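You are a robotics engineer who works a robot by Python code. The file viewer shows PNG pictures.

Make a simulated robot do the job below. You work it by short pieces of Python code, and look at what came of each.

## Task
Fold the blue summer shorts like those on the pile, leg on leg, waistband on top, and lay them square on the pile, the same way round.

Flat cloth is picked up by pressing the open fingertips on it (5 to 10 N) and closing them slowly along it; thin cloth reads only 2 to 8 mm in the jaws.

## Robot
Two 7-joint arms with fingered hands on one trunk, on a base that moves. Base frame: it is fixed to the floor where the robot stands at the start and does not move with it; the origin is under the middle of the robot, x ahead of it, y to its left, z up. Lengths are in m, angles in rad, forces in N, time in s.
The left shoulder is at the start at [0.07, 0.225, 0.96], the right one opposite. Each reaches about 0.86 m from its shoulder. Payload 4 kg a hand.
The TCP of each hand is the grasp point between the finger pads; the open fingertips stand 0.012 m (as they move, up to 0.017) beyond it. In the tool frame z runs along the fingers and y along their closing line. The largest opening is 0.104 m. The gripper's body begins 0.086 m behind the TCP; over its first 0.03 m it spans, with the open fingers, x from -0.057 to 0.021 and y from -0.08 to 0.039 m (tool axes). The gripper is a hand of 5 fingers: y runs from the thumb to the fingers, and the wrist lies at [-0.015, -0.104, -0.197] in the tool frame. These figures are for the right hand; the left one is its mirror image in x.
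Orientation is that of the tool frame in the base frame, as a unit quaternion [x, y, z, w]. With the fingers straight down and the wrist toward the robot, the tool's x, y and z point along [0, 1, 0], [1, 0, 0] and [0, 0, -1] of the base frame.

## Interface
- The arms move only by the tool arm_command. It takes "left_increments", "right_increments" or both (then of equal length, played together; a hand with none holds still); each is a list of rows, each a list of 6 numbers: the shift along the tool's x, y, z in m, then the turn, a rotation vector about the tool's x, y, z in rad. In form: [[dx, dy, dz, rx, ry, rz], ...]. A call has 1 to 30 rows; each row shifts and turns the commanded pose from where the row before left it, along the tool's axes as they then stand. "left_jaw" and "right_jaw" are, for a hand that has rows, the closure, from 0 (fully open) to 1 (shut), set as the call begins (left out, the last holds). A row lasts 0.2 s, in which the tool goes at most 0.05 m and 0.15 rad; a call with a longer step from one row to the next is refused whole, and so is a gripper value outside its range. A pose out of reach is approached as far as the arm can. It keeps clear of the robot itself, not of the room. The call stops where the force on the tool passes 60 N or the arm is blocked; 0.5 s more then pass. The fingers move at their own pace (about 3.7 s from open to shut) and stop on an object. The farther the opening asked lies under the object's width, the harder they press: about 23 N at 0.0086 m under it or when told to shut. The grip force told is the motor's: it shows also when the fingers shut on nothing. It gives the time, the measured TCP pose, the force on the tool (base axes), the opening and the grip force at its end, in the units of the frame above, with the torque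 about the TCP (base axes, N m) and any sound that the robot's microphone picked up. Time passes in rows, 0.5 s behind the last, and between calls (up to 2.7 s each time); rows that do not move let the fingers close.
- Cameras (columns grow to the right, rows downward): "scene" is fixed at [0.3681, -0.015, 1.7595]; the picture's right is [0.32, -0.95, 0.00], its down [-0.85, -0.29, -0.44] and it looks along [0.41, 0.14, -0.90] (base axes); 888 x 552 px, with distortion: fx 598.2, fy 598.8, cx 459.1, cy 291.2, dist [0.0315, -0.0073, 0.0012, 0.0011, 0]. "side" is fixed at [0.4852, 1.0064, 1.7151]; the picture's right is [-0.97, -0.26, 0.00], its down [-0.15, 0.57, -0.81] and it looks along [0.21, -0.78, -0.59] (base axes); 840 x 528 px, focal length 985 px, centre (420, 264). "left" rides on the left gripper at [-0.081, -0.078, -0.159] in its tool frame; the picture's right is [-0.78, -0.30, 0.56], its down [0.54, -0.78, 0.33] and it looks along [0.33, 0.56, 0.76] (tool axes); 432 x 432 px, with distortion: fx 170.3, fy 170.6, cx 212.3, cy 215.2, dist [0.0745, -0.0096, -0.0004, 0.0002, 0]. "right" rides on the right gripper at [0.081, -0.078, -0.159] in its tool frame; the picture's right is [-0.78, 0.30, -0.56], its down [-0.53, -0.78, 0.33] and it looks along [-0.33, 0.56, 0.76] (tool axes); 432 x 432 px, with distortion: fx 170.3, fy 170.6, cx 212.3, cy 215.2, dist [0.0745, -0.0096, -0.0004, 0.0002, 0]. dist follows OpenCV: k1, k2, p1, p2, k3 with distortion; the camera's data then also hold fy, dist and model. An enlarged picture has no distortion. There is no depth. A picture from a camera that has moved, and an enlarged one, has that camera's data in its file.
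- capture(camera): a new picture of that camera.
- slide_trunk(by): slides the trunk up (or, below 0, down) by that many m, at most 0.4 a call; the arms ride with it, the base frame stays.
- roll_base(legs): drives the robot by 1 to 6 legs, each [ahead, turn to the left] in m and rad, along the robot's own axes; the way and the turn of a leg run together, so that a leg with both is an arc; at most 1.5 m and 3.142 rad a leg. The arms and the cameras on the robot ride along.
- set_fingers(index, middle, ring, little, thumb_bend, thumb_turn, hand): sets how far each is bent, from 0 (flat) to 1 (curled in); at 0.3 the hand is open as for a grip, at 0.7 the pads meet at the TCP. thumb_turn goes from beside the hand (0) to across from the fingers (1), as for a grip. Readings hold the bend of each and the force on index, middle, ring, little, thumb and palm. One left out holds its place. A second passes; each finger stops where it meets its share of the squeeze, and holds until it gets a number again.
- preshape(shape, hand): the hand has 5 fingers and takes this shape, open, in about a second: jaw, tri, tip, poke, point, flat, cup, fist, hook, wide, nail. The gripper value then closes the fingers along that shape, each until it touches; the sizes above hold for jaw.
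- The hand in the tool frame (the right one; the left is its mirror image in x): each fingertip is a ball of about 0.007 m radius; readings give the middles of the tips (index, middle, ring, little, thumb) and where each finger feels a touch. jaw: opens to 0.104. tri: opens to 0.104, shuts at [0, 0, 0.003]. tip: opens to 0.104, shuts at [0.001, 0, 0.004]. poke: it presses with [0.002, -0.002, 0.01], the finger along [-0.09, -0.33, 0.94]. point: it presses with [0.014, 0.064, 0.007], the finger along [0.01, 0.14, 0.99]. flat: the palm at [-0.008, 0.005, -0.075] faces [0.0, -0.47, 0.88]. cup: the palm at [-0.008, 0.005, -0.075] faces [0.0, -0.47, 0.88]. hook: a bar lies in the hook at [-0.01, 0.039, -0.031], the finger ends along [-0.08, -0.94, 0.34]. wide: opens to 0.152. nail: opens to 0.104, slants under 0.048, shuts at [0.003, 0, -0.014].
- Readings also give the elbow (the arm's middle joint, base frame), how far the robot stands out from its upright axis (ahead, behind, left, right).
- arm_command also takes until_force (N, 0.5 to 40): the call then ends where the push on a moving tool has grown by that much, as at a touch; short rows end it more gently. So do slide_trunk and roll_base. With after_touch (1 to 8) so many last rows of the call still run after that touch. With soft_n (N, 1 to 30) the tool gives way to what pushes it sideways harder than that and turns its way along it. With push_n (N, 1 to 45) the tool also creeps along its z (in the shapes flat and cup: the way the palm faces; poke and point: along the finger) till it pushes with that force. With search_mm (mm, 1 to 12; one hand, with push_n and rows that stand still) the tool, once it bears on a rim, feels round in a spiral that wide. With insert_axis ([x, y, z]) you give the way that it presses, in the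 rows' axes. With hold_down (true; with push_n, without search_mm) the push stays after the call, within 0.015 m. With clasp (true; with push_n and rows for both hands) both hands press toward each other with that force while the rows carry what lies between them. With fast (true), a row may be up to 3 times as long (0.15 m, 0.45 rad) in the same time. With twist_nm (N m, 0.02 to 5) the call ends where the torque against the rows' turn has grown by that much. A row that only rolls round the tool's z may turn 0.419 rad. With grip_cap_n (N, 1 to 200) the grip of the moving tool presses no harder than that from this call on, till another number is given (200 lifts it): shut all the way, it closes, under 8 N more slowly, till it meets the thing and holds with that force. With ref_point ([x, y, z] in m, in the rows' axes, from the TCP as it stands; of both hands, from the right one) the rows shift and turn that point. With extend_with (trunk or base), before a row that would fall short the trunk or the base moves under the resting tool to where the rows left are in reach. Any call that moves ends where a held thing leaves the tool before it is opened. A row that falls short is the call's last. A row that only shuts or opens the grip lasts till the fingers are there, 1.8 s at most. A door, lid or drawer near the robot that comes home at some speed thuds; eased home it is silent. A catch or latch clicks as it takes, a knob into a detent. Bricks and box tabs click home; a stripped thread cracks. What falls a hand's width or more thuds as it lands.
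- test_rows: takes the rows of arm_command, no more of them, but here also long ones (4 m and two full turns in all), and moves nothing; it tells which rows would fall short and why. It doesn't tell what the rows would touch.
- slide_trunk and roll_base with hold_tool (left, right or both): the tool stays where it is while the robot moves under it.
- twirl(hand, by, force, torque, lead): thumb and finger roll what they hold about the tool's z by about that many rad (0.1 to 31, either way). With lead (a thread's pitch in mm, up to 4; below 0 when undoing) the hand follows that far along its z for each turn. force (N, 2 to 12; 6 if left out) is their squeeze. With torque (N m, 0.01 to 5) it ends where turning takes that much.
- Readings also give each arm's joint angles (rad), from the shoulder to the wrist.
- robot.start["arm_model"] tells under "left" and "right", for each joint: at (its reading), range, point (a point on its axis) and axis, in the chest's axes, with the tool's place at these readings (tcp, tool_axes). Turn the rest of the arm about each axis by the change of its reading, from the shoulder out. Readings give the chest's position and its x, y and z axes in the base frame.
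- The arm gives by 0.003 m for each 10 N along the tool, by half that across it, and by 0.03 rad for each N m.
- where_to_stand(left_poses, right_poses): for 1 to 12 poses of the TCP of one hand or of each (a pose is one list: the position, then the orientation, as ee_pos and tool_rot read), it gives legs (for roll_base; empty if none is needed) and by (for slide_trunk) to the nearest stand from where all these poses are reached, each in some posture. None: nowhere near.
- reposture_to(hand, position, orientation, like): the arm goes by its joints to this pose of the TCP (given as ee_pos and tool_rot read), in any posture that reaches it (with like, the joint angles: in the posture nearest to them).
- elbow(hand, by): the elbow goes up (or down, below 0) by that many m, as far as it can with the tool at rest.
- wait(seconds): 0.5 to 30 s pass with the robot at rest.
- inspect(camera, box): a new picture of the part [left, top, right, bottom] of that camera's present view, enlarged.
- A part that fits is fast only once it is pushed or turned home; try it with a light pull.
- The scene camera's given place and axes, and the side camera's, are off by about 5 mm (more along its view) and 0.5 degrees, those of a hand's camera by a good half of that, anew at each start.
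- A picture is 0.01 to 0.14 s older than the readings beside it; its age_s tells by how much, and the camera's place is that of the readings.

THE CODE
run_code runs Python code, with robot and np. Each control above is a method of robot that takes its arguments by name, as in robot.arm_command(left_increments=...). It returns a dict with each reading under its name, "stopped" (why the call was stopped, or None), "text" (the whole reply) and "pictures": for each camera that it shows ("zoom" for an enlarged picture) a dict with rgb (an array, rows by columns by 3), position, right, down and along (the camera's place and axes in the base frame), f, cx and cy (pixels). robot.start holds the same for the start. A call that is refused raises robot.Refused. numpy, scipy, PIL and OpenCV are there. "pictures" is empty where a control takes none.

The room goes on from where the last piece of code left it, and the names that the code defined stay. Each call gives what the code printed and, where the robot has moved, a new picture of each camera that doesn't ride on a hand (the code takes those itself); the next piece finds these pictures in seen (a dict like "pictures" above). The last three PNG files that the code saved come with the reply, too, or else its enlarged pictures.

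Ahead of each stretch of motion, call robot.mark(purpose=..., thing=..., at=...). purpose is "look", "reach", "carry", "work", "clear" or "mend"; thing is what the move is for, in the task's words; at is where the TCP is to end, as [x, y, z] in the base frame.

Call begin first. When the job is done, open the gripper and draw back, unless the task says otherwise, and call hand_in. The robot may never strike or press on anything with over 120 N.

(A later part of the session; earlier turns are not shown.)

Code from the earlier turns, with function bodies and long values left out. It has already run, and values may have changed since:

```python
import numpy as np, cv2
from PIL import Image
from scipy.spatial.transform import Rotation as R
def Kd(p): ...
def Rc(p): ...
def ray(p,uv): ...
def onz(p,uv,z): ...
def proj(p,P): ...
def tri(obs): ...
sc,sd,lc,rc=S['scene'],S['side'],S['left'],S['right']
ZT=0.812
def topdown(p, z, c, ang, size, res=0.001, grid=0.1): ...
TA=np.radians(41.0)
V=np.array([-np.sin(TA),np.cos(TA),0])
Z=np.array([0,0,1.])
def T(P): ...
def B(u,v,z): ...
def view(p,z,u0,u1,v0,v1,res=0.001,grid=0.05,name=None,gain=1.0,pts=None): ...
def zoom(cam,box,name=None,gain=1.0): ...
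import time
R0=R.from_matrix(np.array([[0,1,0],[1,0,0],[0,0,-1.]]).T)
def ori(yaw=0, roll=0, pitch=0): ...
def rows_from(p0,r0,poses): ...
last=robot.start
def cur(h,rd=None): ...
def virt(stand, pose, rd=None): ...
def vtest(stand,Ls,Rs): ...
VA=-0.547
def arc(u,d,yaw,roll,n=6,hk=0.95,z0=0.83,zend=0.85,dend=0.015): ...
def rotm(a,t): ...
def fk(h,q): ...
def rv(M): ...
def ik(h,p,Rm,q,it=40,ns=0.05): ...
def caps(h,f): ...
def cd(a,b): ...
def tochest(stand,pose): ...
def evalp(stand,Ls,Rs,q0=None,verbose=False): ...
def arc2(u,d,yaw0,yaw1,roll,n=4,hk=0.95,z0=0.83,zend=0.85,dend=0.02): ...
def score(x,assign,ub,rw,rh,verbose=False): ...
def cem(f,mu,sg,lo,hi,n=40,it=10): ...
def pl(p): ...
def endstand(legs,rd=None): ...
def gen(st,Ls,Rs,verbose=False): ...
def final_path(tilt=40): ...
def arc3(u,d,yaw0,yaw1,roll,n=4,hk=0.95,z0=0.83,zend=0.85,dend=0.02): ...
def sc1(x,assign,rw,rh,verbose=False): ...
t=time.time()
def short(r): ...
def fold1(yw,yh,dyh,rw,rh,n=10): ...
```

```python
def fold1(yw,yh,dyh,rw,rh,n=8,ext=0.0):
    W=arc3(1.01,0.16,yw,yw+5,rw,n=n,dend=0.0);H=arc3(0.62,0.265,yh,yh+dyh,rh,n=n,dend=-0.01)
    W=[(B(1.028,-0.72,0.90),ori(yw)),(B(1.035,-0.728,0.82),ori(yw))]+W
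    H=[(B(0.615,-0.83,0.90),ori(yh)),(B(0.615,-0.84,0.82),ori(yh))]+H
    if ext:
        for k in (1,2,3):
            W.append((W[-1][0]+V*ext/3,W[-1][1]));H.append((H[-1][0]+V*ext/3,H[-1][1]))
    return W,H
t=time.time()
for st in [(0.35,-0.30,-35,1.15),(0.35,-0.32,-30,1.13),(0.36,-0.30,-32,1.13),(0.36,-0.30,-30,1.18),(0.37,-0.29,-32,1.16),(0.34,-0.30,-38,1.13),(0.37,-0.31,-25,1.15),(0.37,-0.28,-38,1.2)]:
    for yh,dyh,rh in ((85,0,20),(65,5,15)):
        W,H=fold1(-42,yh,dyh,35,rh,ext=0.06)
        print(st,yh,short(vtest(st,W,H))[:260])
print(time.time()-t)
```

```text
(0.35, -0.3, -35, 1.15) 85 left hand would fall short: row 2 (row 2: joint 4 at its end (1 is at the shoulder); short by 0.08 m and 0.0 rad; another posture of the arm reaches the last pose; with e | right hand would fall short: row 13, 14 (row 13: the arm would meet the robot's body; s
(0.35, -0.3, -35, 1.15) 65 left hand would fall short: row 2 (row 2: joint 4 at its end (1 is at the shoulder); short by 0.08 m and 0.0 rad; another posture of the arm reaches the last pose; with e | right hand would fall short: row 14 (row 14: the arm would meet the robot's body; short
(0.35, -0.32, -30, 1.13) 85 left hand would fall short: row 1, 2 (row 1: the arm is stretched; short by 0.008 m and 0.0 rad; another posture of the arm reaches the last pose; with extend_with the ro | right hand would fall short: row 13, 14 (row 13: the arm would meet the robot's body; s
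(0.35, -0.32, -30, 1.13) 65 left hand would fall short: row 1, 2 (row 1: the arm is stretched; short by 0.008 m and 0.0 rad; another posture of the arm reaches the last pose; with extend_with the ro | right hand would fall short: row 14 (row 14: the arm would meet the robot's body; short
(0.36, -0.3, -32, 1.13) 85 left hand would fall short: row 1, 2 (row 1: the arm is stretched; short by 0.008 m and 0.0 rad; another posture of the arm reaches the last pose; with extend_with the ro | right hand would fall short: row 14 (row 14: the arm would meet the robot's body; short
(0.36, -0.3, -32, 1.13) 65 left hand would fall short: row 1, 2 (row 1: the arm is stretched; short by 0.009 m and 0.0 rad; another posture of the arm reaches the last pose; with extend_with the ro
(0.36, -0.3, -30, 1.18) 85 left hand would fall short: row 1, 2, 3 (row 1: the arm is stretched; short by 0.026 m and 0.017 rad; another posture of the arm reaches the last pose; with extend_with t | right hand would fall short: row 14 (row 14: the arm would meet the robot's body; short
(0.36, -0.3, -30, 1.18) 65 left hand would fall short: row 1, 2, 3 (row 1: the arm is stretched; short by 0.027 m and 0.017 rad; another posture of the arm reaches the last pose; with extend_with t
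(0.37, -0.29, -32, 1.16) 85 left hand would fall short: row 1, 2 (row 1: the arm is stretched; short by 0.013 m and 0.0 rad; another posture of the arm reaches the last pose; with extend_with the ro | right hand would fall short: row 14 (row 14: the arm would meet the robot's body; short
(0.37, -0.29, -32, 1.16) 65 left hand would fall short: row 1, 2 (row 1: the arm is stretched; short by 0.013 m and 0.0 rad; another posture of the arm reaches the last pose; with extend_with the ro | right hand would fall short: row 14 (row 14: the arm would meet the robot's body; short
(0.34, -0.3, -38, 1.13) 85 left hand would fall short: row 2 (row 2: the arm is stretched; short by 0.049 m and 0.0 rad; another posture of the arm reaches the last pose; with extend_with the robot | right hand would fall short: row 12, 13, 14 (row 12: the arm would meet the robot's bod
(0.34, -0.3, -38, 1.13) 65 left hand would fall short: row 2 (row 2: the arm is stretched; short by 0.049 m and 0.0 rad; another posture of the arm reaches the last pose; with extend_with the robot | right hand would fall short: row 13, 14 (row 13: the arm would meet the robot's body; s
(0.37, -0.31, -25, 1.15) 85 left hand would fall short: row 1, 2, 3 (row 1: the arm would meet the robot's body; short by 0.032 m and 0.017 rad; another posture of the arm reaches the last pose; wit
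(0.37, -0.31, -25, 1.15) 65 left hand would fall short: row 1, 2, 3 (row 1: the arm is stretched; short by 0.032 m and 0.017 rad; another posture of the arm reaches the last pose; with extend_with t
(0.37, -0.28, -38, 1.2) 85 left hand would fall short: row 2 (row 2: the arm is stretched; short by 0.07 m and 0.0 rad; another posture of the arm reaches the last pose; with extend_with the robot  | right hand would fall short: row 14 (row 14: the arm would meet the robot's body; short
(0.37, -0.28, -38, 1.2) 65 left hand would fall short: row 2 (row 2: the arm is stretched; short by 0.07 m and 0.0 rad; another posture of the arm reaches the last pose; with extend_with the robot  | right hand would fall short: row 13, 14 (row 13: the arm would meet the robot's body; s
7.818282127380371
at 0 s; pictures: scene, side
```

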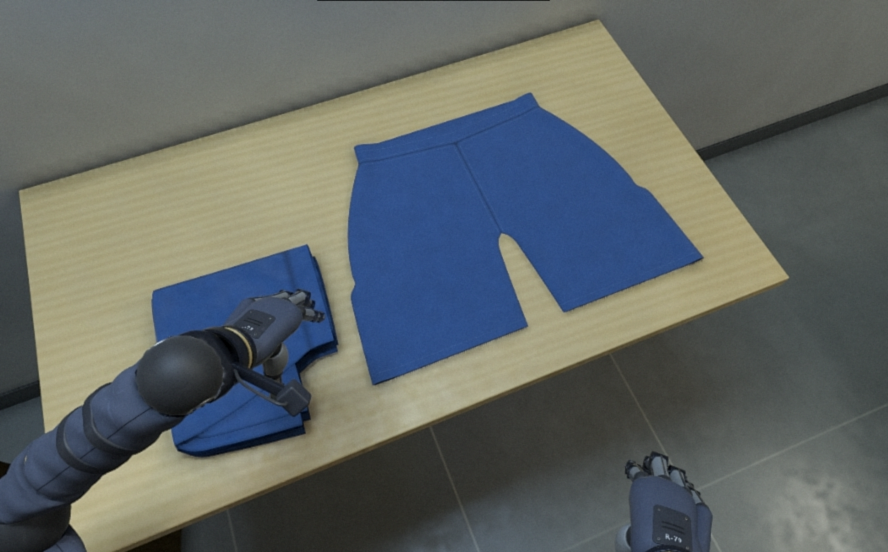

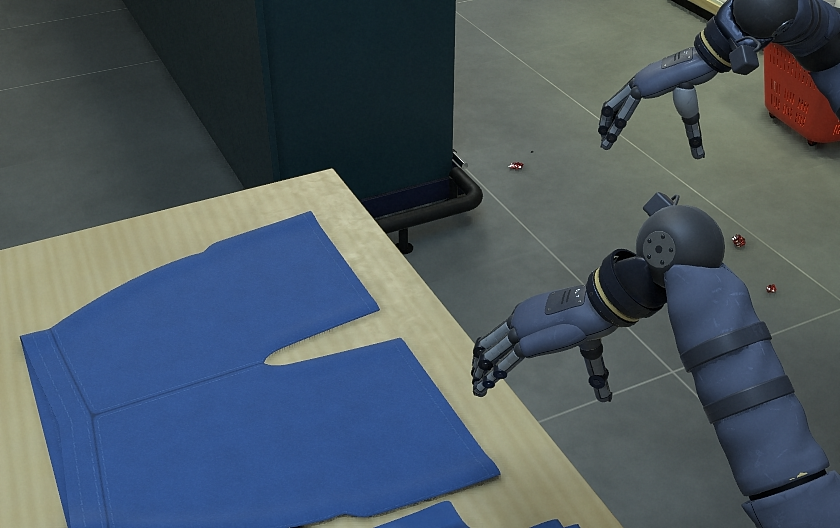

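```python
W,H=fold1(-38,85,0,35,25,ext=0.06)
for st in [(0.36,-0.335,-43,1.17),(0.36,-0.35,-43,1.17),(0.36,-0.35,-38,1.17)]:
    print('first',st,short(vtest(st,W[:7],H[:7]))[:400])
for st in [(0.36,-0.335,-20,1.17),(0.36,-0.335,-10,1.17),(0.36,-0.335,0,1.17),(0.36,-0.35,-10,1.17)]:
    print('second',st,short(vtest(st,W[6:],H[6:]))[:400])
REF={}
REF['scene_hemR']=zoom('scene',[540,180,740,330]);REF['scene_waist']=zoom('scene',[340,70,580,220]);REF['scene_hemL']=zoom('scene',[335,260,575,410])
REF['side_hemR']=zoom('side',[200,180,440,380],'a.png',1.2);REF['side_waist']=zoom('side',[0,300,200,440],'b.png',1.2);REF['side_hemL']=zoom('side',[340,320,560,528])
Image.fromarray(REF['scene_waist']['rgb']).save('c.png')
```

```text
first (0.36, -0.335, -43, 1.17) every row is in reach
first (0.36, -0.35, -43, 1.17) every row is in reach
first (0.36, -0.35, -38, 1.17) every row is in reach
second (0.36, -0.335, -20, 1.17) right hand would fall short: row 8 (row 8: the arm would meet the robot's body; short by 0.014 m and 0.0 rad; no clear posture reaches the last pose from here; it does wi
second (0.36, -0.335, -10, 1.17) every row is in reach
second (0.36, -0.335, 0, 1.17) every row is in reach
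second (0.36, -0.35, -10, 1.17) every row is in reach
at 0 s; pictures: scene, side, a.png, b.png, c.png
```

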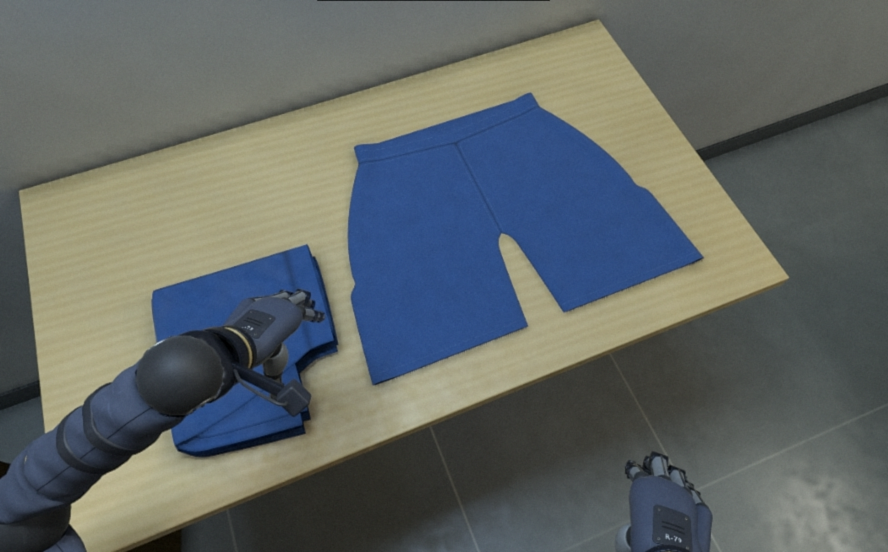

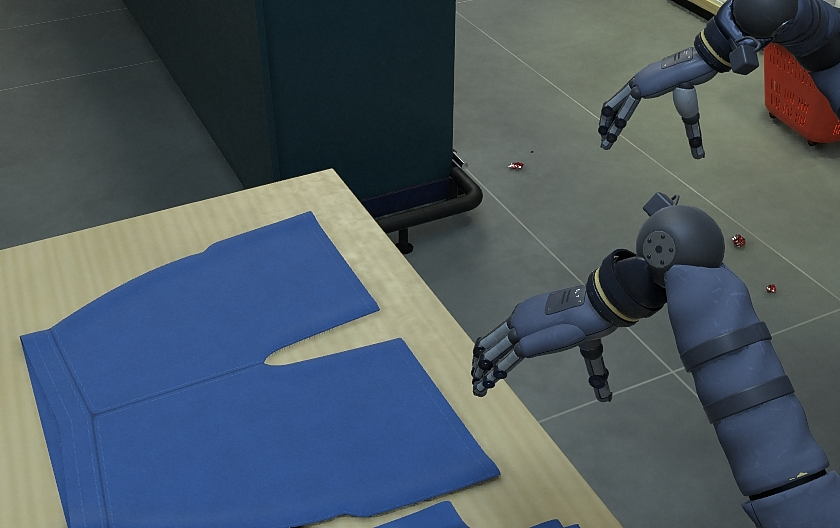

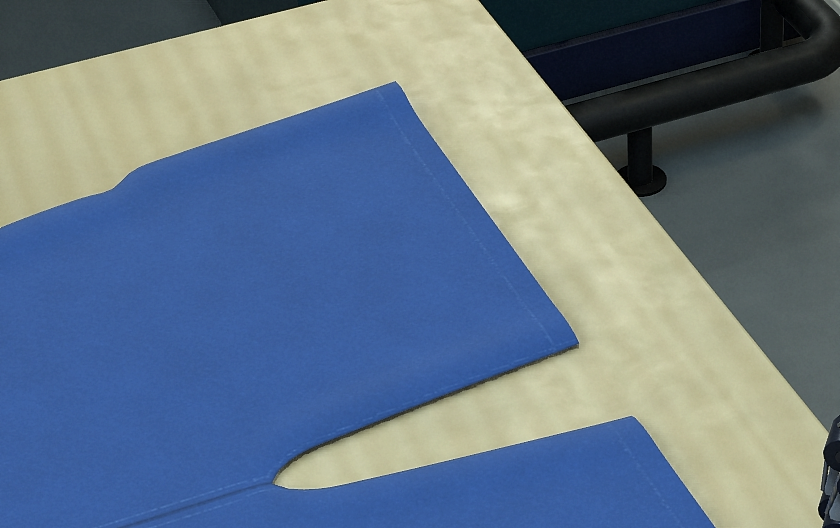

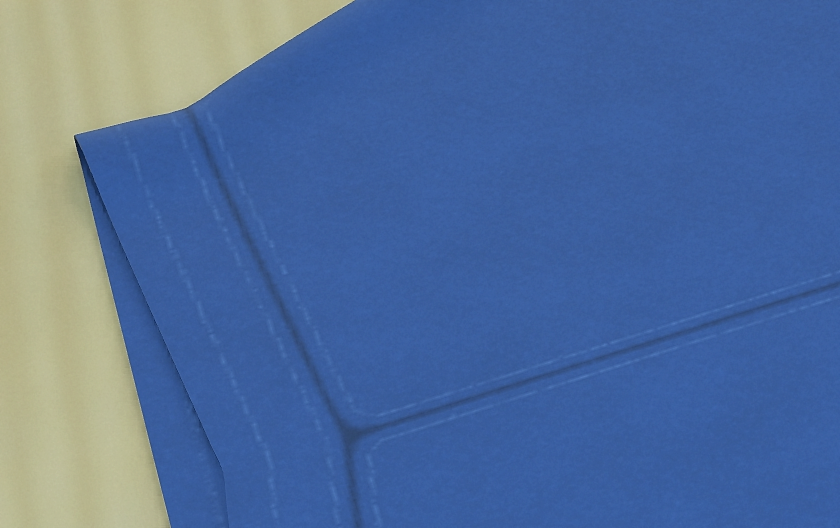

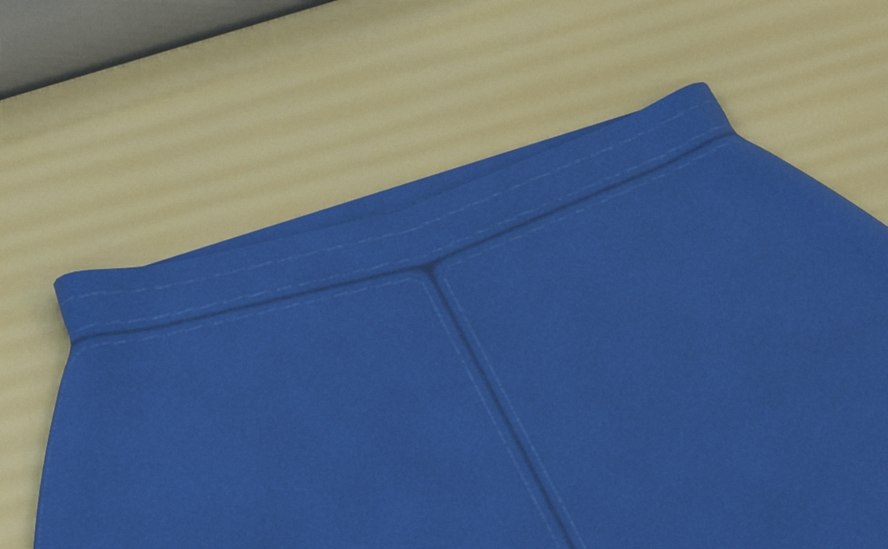

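```python
foot=T(onz(sd,(405,249),0));print('cabinet foot',foot)
assert foot[1]<-1.25
def show(r):
    global last
    last=r
    x,y,h=r['robot x, y, heading'];q=T([x,y,0])
    print('t',r['time_s'],'stopped',r['stopped'],'base',q[:2].round(3),round(np.degrees(h-TA),1),'chest',r['chest position'][2])
    for s in ('left','right'):
        print(' ',s,T(r[s+'_ee_pos']).round(4),'F',T(r[s+'_wrist_force']).round(1),'open',r[s+'_opening'],'grip',r[s+'_grip_force'],'ff',r[s+'_finger forces'],'elb',T(r[s+'_elbow']).round(2))
    ex=[l for l in r['text'].split('\n') if not l.startswith(('left_','right_','time_s','trunk travel','robot x','stands out','chest'))]
    if ex: print('  ',ex)
    return r
robot.mark(purpose='reach',thing='blue summer shorts, right waistband corner and right hem corner',at=B(1.025,-0.715,0.82).tolist())
show(robot.slide_trunk(by=0.21))
show(robot.roll_base(legs=[[0.495,-0.05]]))
```

```text
cabinet foot [ 0.00552616 -1.75019113  0.        ]
t 3.2 stopped None base [-0.002  0.   ] -40.7 chest 1.1693
  left [ 0.598  -0.1574  1.2295] F [ 0.   0.5 -1.8] open 0.1036 grip 0.0 ff [0.0, 0.0, 0.0, 0.0, 0.0, 0.1] elb [0.52 0.18 1.25]
  right [ 0.2587 -0.4444  1.27  ] F [ 0.   2.  -0.8] open 0.1036 grip 0.0 ff [0.0, 0.1, 0.0, 0.0, 0.0, 0.0] elb [-0.08 -0.5   1.33]
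t 6.2 stopped None base [ 0.369 -0.331] -43.6 chest 1.1694
  left [ 0.9563 -0.52    1.2317] F [-0.1  0.8 -1.1] open 0.1036 grip 0.0 ff [0.0, 0.1, 0.0, 0.1, 0.0, 0.0] elb [ 0.89 -0.19  1.25]
  right [ 0.6037 -0.7901  1.2715] F [-0.3  0.5  0. ] open 0.1036 grip 0.1 ff [0.0, 0.1, 0.0, 0.0, 0.1, 0.1] elb [ 0.26 -0.84  1.33]
at 6 s; pictures: scene, side
```

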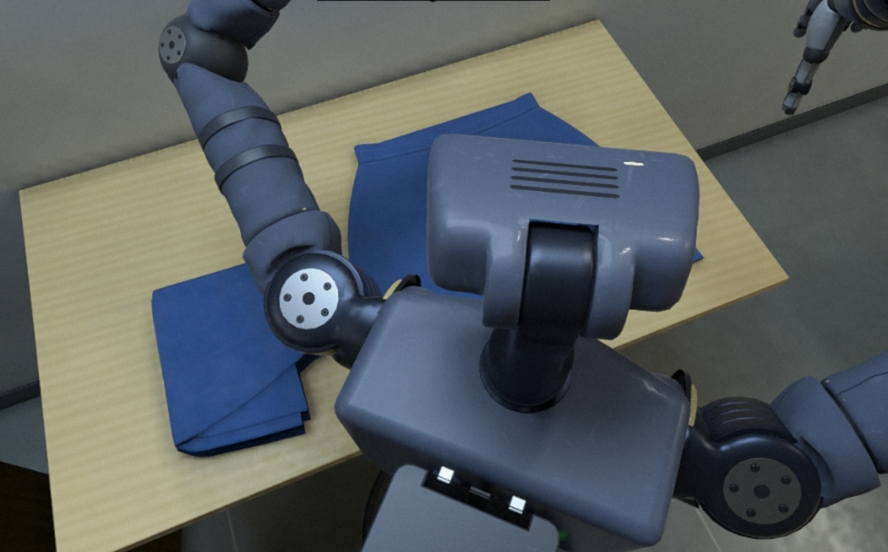

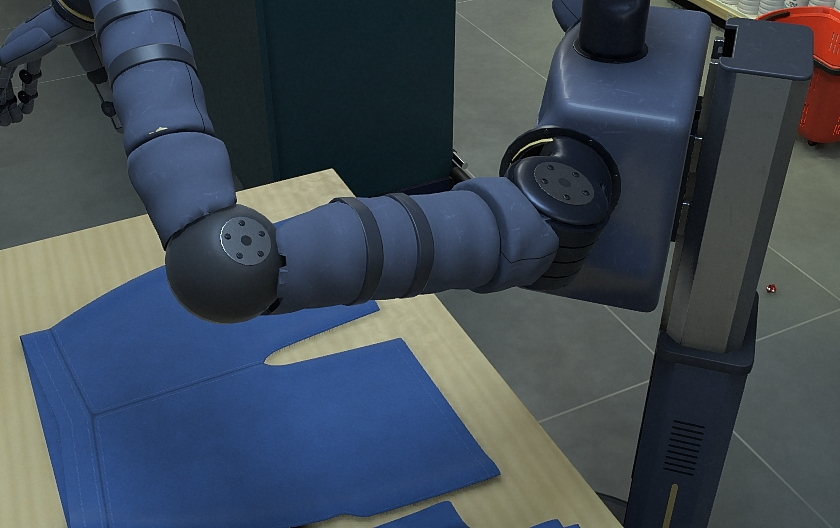

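```python
def cap(c): return robot.capture(camera=c)['pictures'][c]
L1=cap('left');R1=cap('right');SC1=seen['scene']
view(L1,ZT,0.45,1.25,-1.02,0.2,0.0012,name='a.png')
view(R1,ZT,0.45,1.25,-1.02,0.2,0.0012,name='b.png')
Image.fromarray(np.hstack([L1['rgb'],R1['rgb']])).resize((1728,864),Image.LANCZOS).save('c.png')
```

```text
at 6 s; pictures: a.png, b.png, c.png
```

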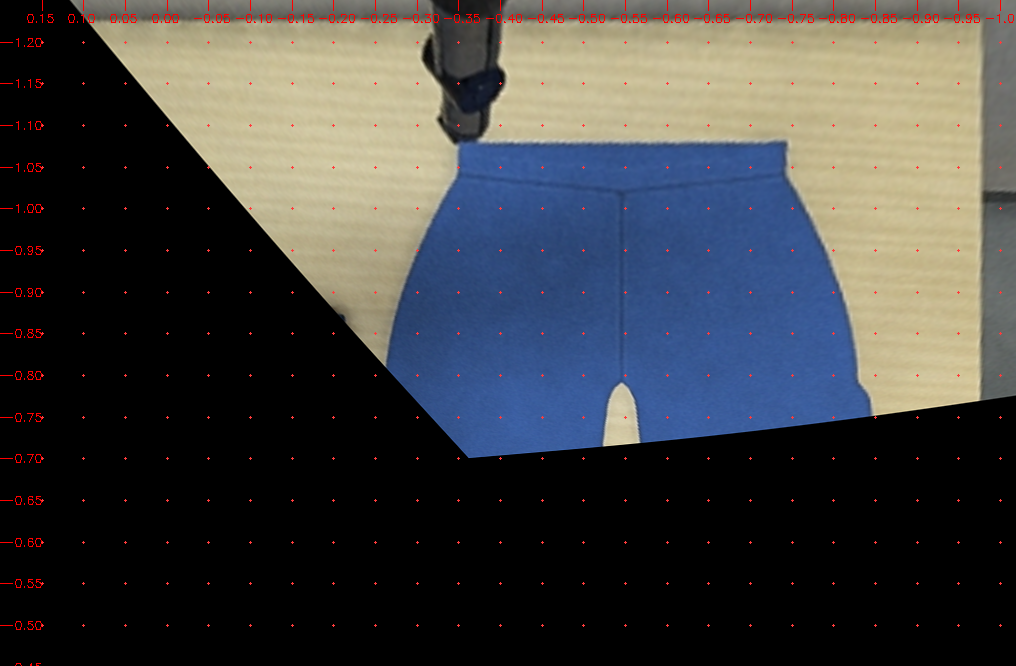

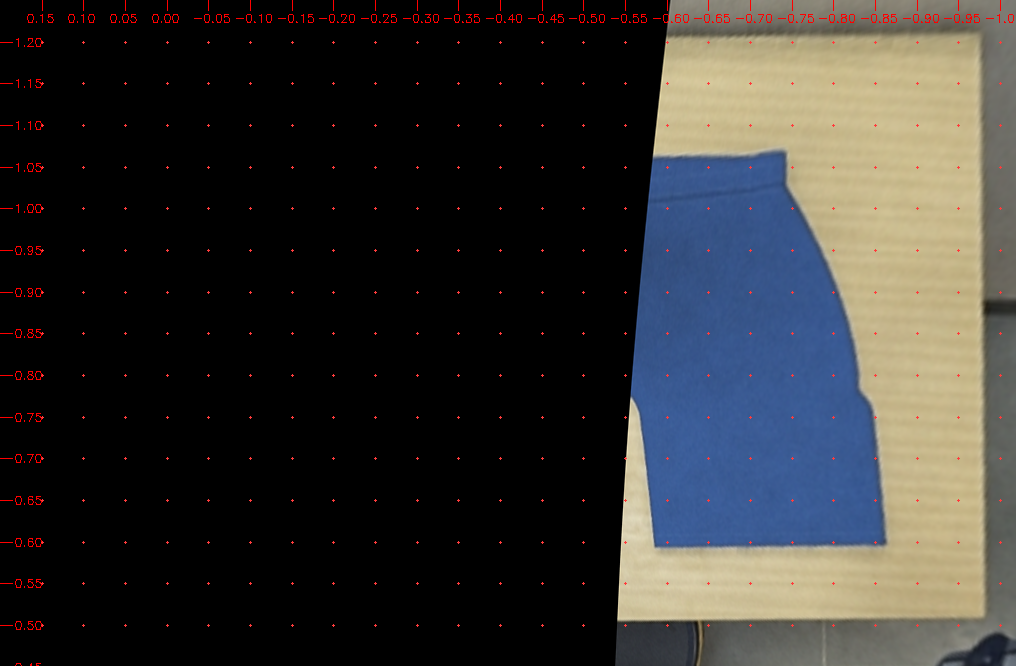

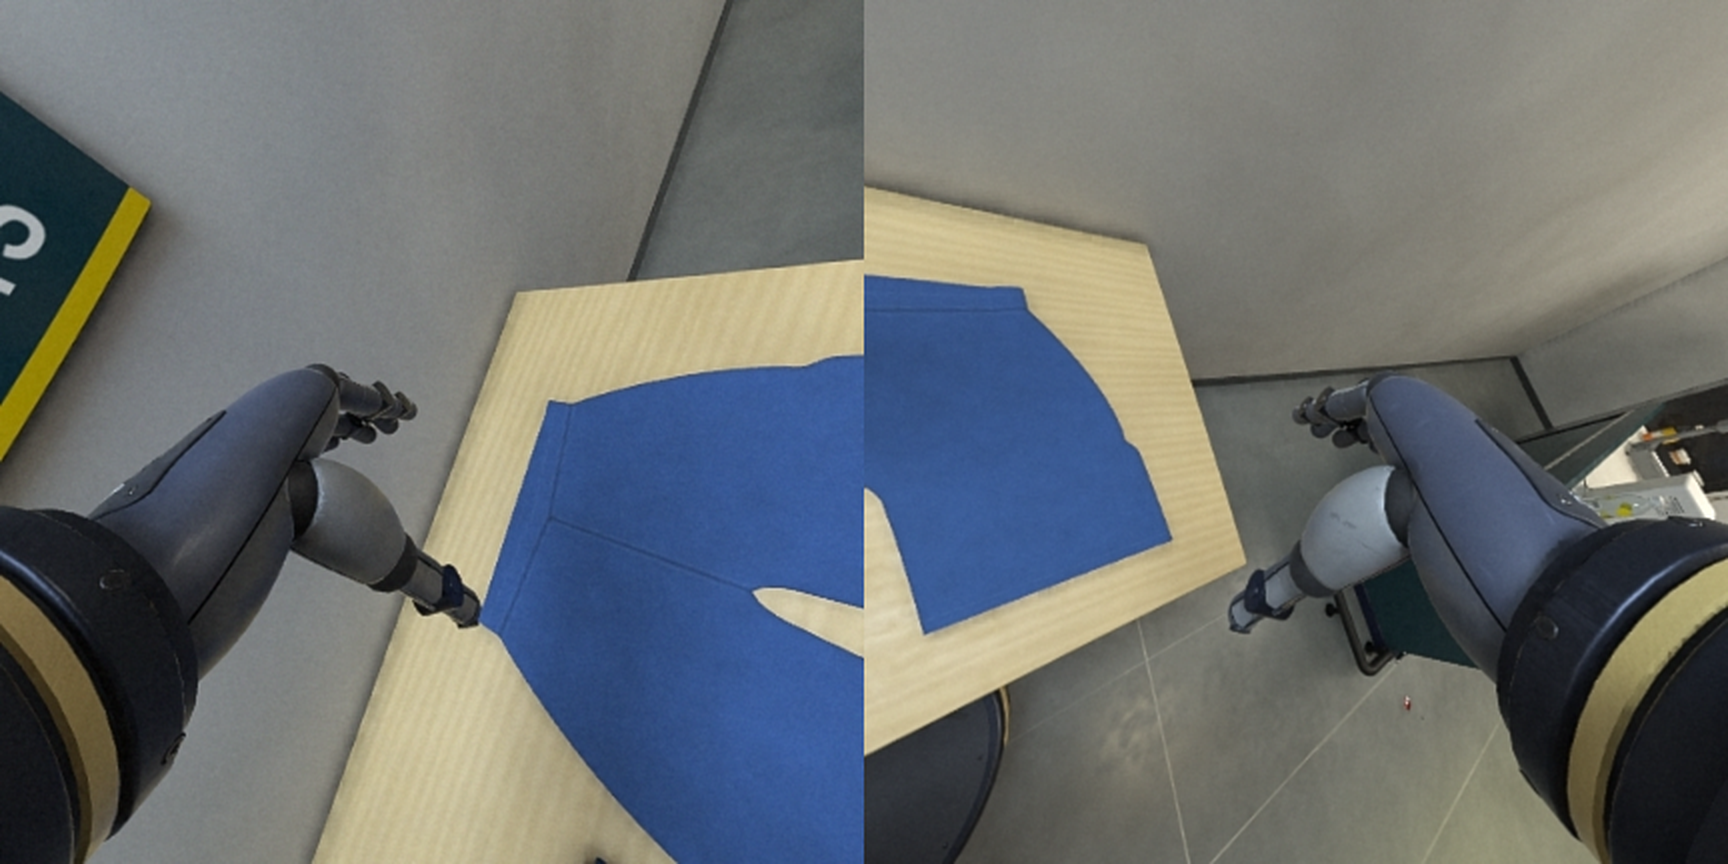

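```python
def prof(n,r=0.22):
    t=(np.arange(n)+0.5)/n;v=np.minimum(1,np.minimum(t,1-t)/r+0.1);return np.cumsum(v)/v.sum()
def seg(a,b,n,s=None):
    s=prof(n) if s is None else s
    d=(b[1]*a[1].inv()).as_rotvec()
    return [(a[0]+(b[0]-a[0])*k,R.from_rotvec(d*k)*a[1]) for k in s]
def mk(Ls=None,Rs=None):
    kw={}
    if Ls: kw['left_increments']=rows_from(*cur('left'),Ls)
    if Rs: kw['right_increments']=rows_from(*cur('right'),Rs)
    return kw
def chk(kw):
    for k,v in kw.items():
        a=np.array(v);print(k,len(v),'max step',np.linalg.norm(a[:,:3],axis=1).max().round(3),np.linalg.norm(a[:,3:],axis=1).max().round(3))
    r=robot.test_rows(**kw);print(short(r));return 'every row' in r['text']
def go(Ls=None,Rs=None,test=True,**o):
    kw=mk(Ls,Rs)
    if test and not chk(kw): print('NOT MOVED');return None
    return show(robot.arm_command(**kw,**o))
YW,YH=-38,85
Ls=seg(cur('left'),(B(1.035,-0.715,0.885),ori(YW)),20);Rs=seg(cur('right'),(B(0.62,-0.835,0.885),ori(YH)),20)
r=go(Ls,Rs,left_jaw=0.52,right_jaw=0.52)
L2=cap('left');R2=cap('right')
print(last['left_fingertips'],last['right_fingertips'])
view(L2,ZT,0.9,1.15,-0.87,-0.5,0.0005,name='a.png')
view(R2,ZT,0.48,0.8,-0.98,-0.55,0.0005,name='b.png')
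Image.fromarray(np.hstack([L2['rgb'],R2['rgb']])).resize((1728,864),Image.LANCZOS).save('c.png')
```

```text
left_increments 20 max step 0.025 0.006
right_increments 20 max step 0.024 0.137
every row is in reach
t 10.6 stopped None base [ 0.369 -0.331] -43.5 chest 1.1698
  left [ 1.0357 -0.7159  0.8843] F [-1.   1.   0.5] open 0.0502 grip 0.0 ff [0.0, 0.1, 0.0, 0.1, 0.1, 0.0] elb [ 0.88 -0.34  1.11]
  right [ 0.6201 -0.8356  0.8843] F [0.  1.8 0.9] open 0.0498 grip 0.2 ff [0.1, 0.0, 0.1, 0.1, 0.0, 0.0] elb [ 0.33 -0.86  1.11]
   ["left joints allow a turn about the tool's z of: [1.047, -1.047]", "right joints allow a turn about the tool's z of: [4.189, -1.571]"]
[[-0.0056, 0.032, 0.0033], [0.011, 0.0317, 0.0041], [0.0265, 0.0328, -0.0001], [0.042, 0.0354, -0.0126], [-0.0005, -0.033, 0.0028]] [[0.0054, 0.0321, 0.0035], [-0.0104, 0.0319, 0.0043], [-0.0265, 0.0332, -0.0003], [-0.0421, 0.0349, -0.013], [-0.0001, -0.0316, 0.0027]]
at 11 s; pictures: scene, side, a.png, b.png, c.png
```

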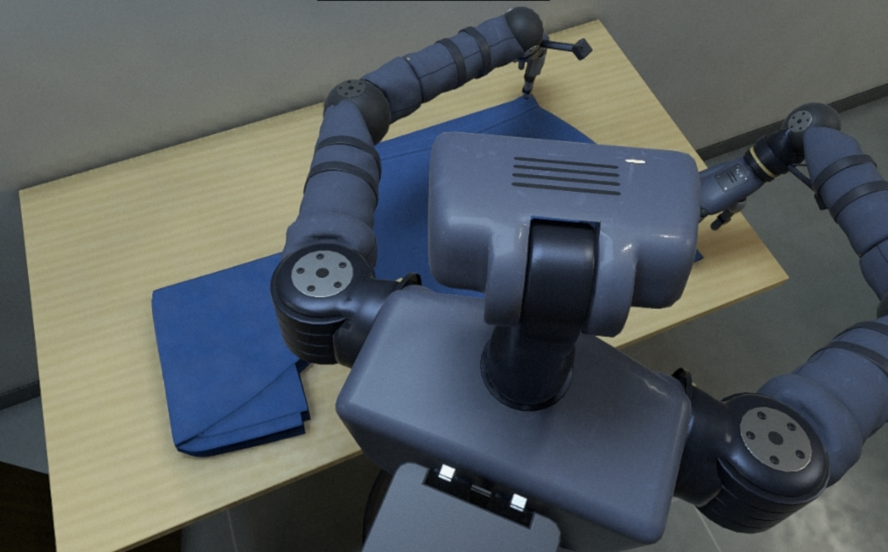

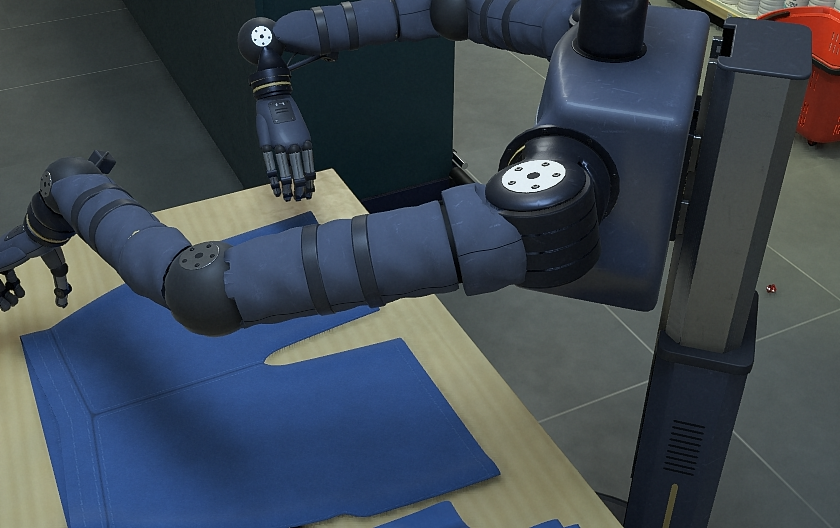

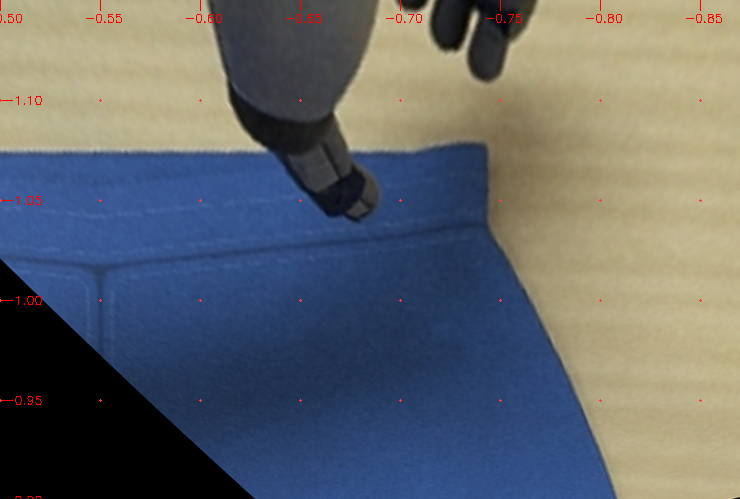

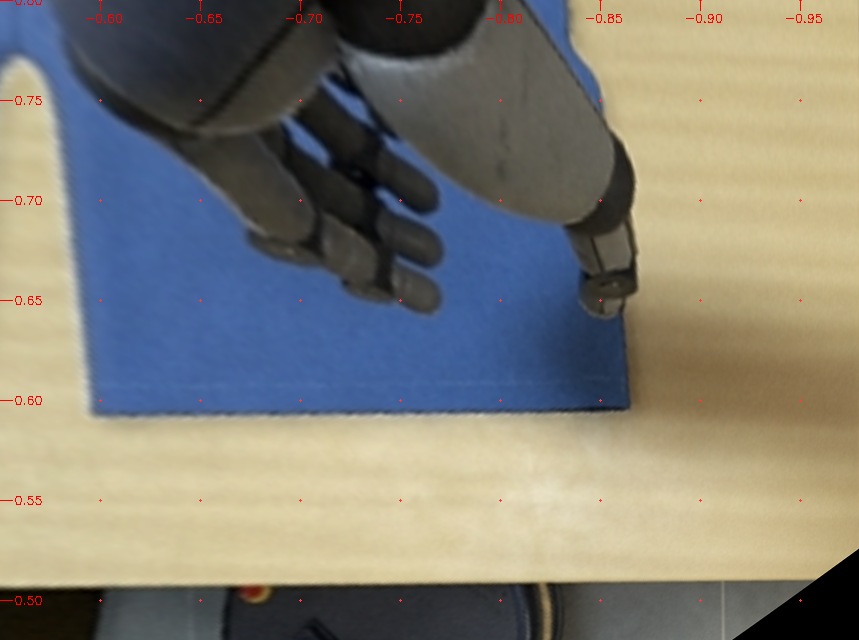

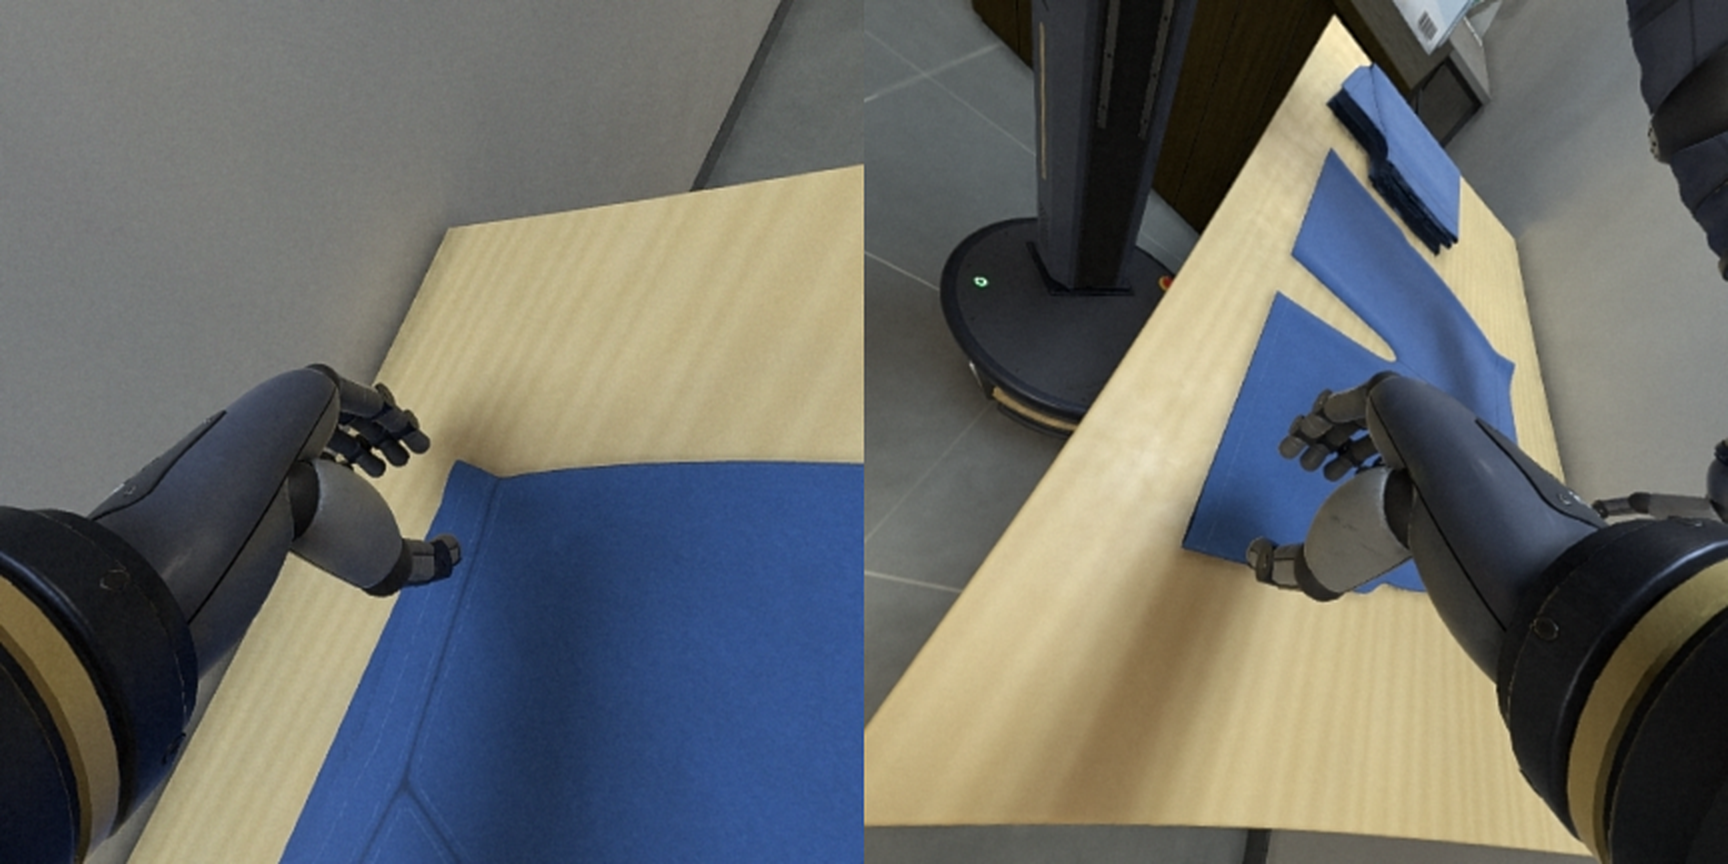

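```python
from scipy.optimize import least_squares
h2=lambda x,y:((x%864)/2-0.25,y/2-0.25)
OBS=[]
def add(cam,p,d,f=lambda x,y:(x,y)):
    for k,uv in d.items(): OBS.append((cam,p,k,np.array(f(*uv),float)))
add('left',L1,dict(FR=(517,293),wsR=(572,404),cs=(551,519),cr=(753,592),wsL=(499,636)),h2)
add('right',R1,dict(FR=(1147,244),NR=(1245,562),wsR=(1027,309),hRo=(1171,539),hRi=(925,633)),h2)
add('left',L2,dict(FR=(449,228),wsR=(499,478),cs=(408,783)),h2)
add('right',R2,dict(NL=(1334,15),FL=(1515,238),hRo=(1183,547),hRi=(1278,291),hLi=(1293,255),hLo=(1332,148),cr=(1395,360)),h2)
add('left',lc,dict(FR=(418,92),hRi=(685,180),hLi=(661,235),hLo=(568,466),cr=(517,234),cs=(409,247)),h2)
add('right',rc,dict(NR=(515,357),FR=(425,100),hRo=(466,315),hRi=(340,299),hLi=(293,291),cr=(286,190),cs=(254,69)),h2)
add('scene',sc,dict(NR=(789,278),FR=(598,19),FL=(19,190),hRo=(703,258),hRi=(565,311),hLi=(527,326),hLo=(373,384),cr=(503,233)))
add('scene',REF['scene_waist'],dict(cs=(430,268),wsR=(736,133),wsL=(70,344)))
add('side',sd,dict(NR=(332,168),hLo=(500,475)))
add('side',REF['side_hemR'],dict(hRo=(396,82),hRi=(578,345),hLi=(634,416),cr=(274,483)))
add('side',REF['side_waist'],dict(cs=(351,436),wsR=(188,108)))
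CAMS=['scene','side','left','right']
def corr(cam,p,D=None):
    d=(DC if D is None else D)[cam];M=Rc(p);q=dict(p)
    q['position']=np.array(p['position'])+M.T@d[:3];M2=R.from_rotvec(d[3:]).as_matrix()@M
    q['right'],q['down'],q['along']=M2;return q
def ba():
    names=sorted({o[2] for o in OBS})
    X0=[]
    for n in names:
        o=[o for o in OBS if o[2]==n][0];X0.append(onz(o[1],o[3],ZT))
    def res(x):
        D={c:x[6*i:6*i+6] for i,c in enumerate(CAMS)};zt=x[24];P=dict(zip(names,x[25:].reshape(-1,3)));r=[]
        for cam,p,k,uv in OBS:
            s=0.5 if p['f']<200 else (0.7 if p['f']<1000 else 2.0)
            r+=list((proj(corr(cam,p,D),P[k])[0]-uv)/s)
        for c in CAMS:
            k=1 if c in('scene','side') else 0.6
            r+=list(D[c][:3]/(0.004*k*np.array([1,1,2])))+list(D[c][3:]/(0.007*k))
        for n in names:
            if n in('FR','NR','FL','NL'): r.append((P[n][2]-zt)/0.001)
            elif n[0]!='p': r.append((P[n][2]-zt-0.006)/0.004)
        return np.array(r)
    s=least_squares(res,np.r_[np.zeros(24),ZT,np.ravel(X0)],loss='soft_l1',x_scale=0.01)
    print('rms',np.sqrt(np.mean(s.fun**2)),'zt',s.x[24])
    return {c:s.x[6*i:6*i+6] for i,c in enumerate(CAMS)},s.x[24],dict(zip(names,s.x[25:].reshape(-1,3)))
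DC,zt,PT=ba()
for c in CAMS: print(c,DC[c].round(4))
for n,p in PT.items(): print(n,T(p).round(4))
```

```text
rms 0.6787405838663635 zt 0.7970999041482814
scene [-0.0033  0.0021 -0.0019 -0.0044  0.0011  0.0052]
side [0.001  0.0004 0.0012 0.0109 0.0034 0.0044]
left [ 0.0007  0.0021  0.0001  0.0049 -0.0068  0.0035]
right [ 0.0004 -0.0027 -0.0022  0.0032  0.0031 -0.0008]
FL [1.2204 0.2795 0.7976]
FR [ 1.2266 -0.9819  0.7973]
NL [0.4983 0.2711 0.7971]
NR [ 0.5086 -0.9858  0.7965]
cr [ 0.7835 -0.5445  0.8005]
cs [ 1.0123 -0.5437  0.8021]
hLi [ 0.5951 -0.5096  0.8025]
hLo [ 0.5943 -0.2292  0.8067]
hRi [ 0.5953 -0.5811  0.8006]
hRo [ 0.5977 -0.8624  0.8032]
wsL [ 1.0363 -0.344   0.8021]
wsR [ 1.0359 -0.741   0.8047]
at 11 s; pictures: none, as the robot has not moved
```

```python
VA=-0.5445;ZT=0.798
Ls=seg(cur('left'),(B(1.038,-0.712,0.828),ori(YW)),6);Rs=seg(cur('right'),(B(0.618,-0.829,0.828),ori(YH)),6)
r=go(Ls,Rs,left_jaw=0.6,right_jaw=0.6)
zr=lambda n:[[0.0]*6 for _ in range(n)]
r=show(robot.arm_command(left_increments=zr(9),right_increments=zr(9),push_n=6))
def hands(name='c.png'):
    a=cap('left');b=cap('right');Image.fromarray(np.hstack([a['rgb'],b['rgb']])).resize((1728,864),Image.LANCZOS).save(name);return a,b
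hands()
```

```text
left_increments 6 max step 0.011 0.001
right_increments 6 max step 0.011 0.002
every row is in reach
t 12.3 stopped None base [ 0.369 -0.331] -43.5 chest 1.1689
  left [ 1.0388 -0.7115  0.8278] F [-0.4  2.   1.3] open 0.0404 grip 0.1 ff [0.0, 0.1, 0.1, 0.1, 0.0, 0.0] elb [ 0.87 -0.35  1.08]
  right [ 0.6186 -0.8296  0.8279] F [-0.1  0.3 -0.2] open 0.0404 grip 0.1 ff [0.0, 0.0, 0.1, 0.0, 0.0, 0.0] elb [ 0.33 -0.86  1.08]
   ["left joints allow a turn about the tool's z of: [0.873, -0.873]", "right joints allow a turn about the tool's z of: [4.189, -1.571]"]
t 14.6 stopped None base [ 0.369 -0.331] -43.5 chest 1.169
  left [ 1.0383 -0.7116  0.8171] F [0.3 0.2 0.3] open 0.0404 grip 0.1 ff [0.0, 0.0, 0.0, 0.0, 0.0, 0.0] elb [ 0.86 -0.35  1.08]
  right [ 0.6187 -0.8292  0.813 ] F [-1.3  0.2  5.5] open 0.0402 grip 0.0 ff [0.0, 0.0, 0.0, 0.0, 0.1, 0.0] elb [ 0.33 -0.86  1.08]
   ["left joints allow a turn about the tool's z of: [0.873, -0.873]", "right joints allow a turn about the tool's z of: [4.189, -1.571]"]
at 15 s; pictures: scene, side, c.png
```

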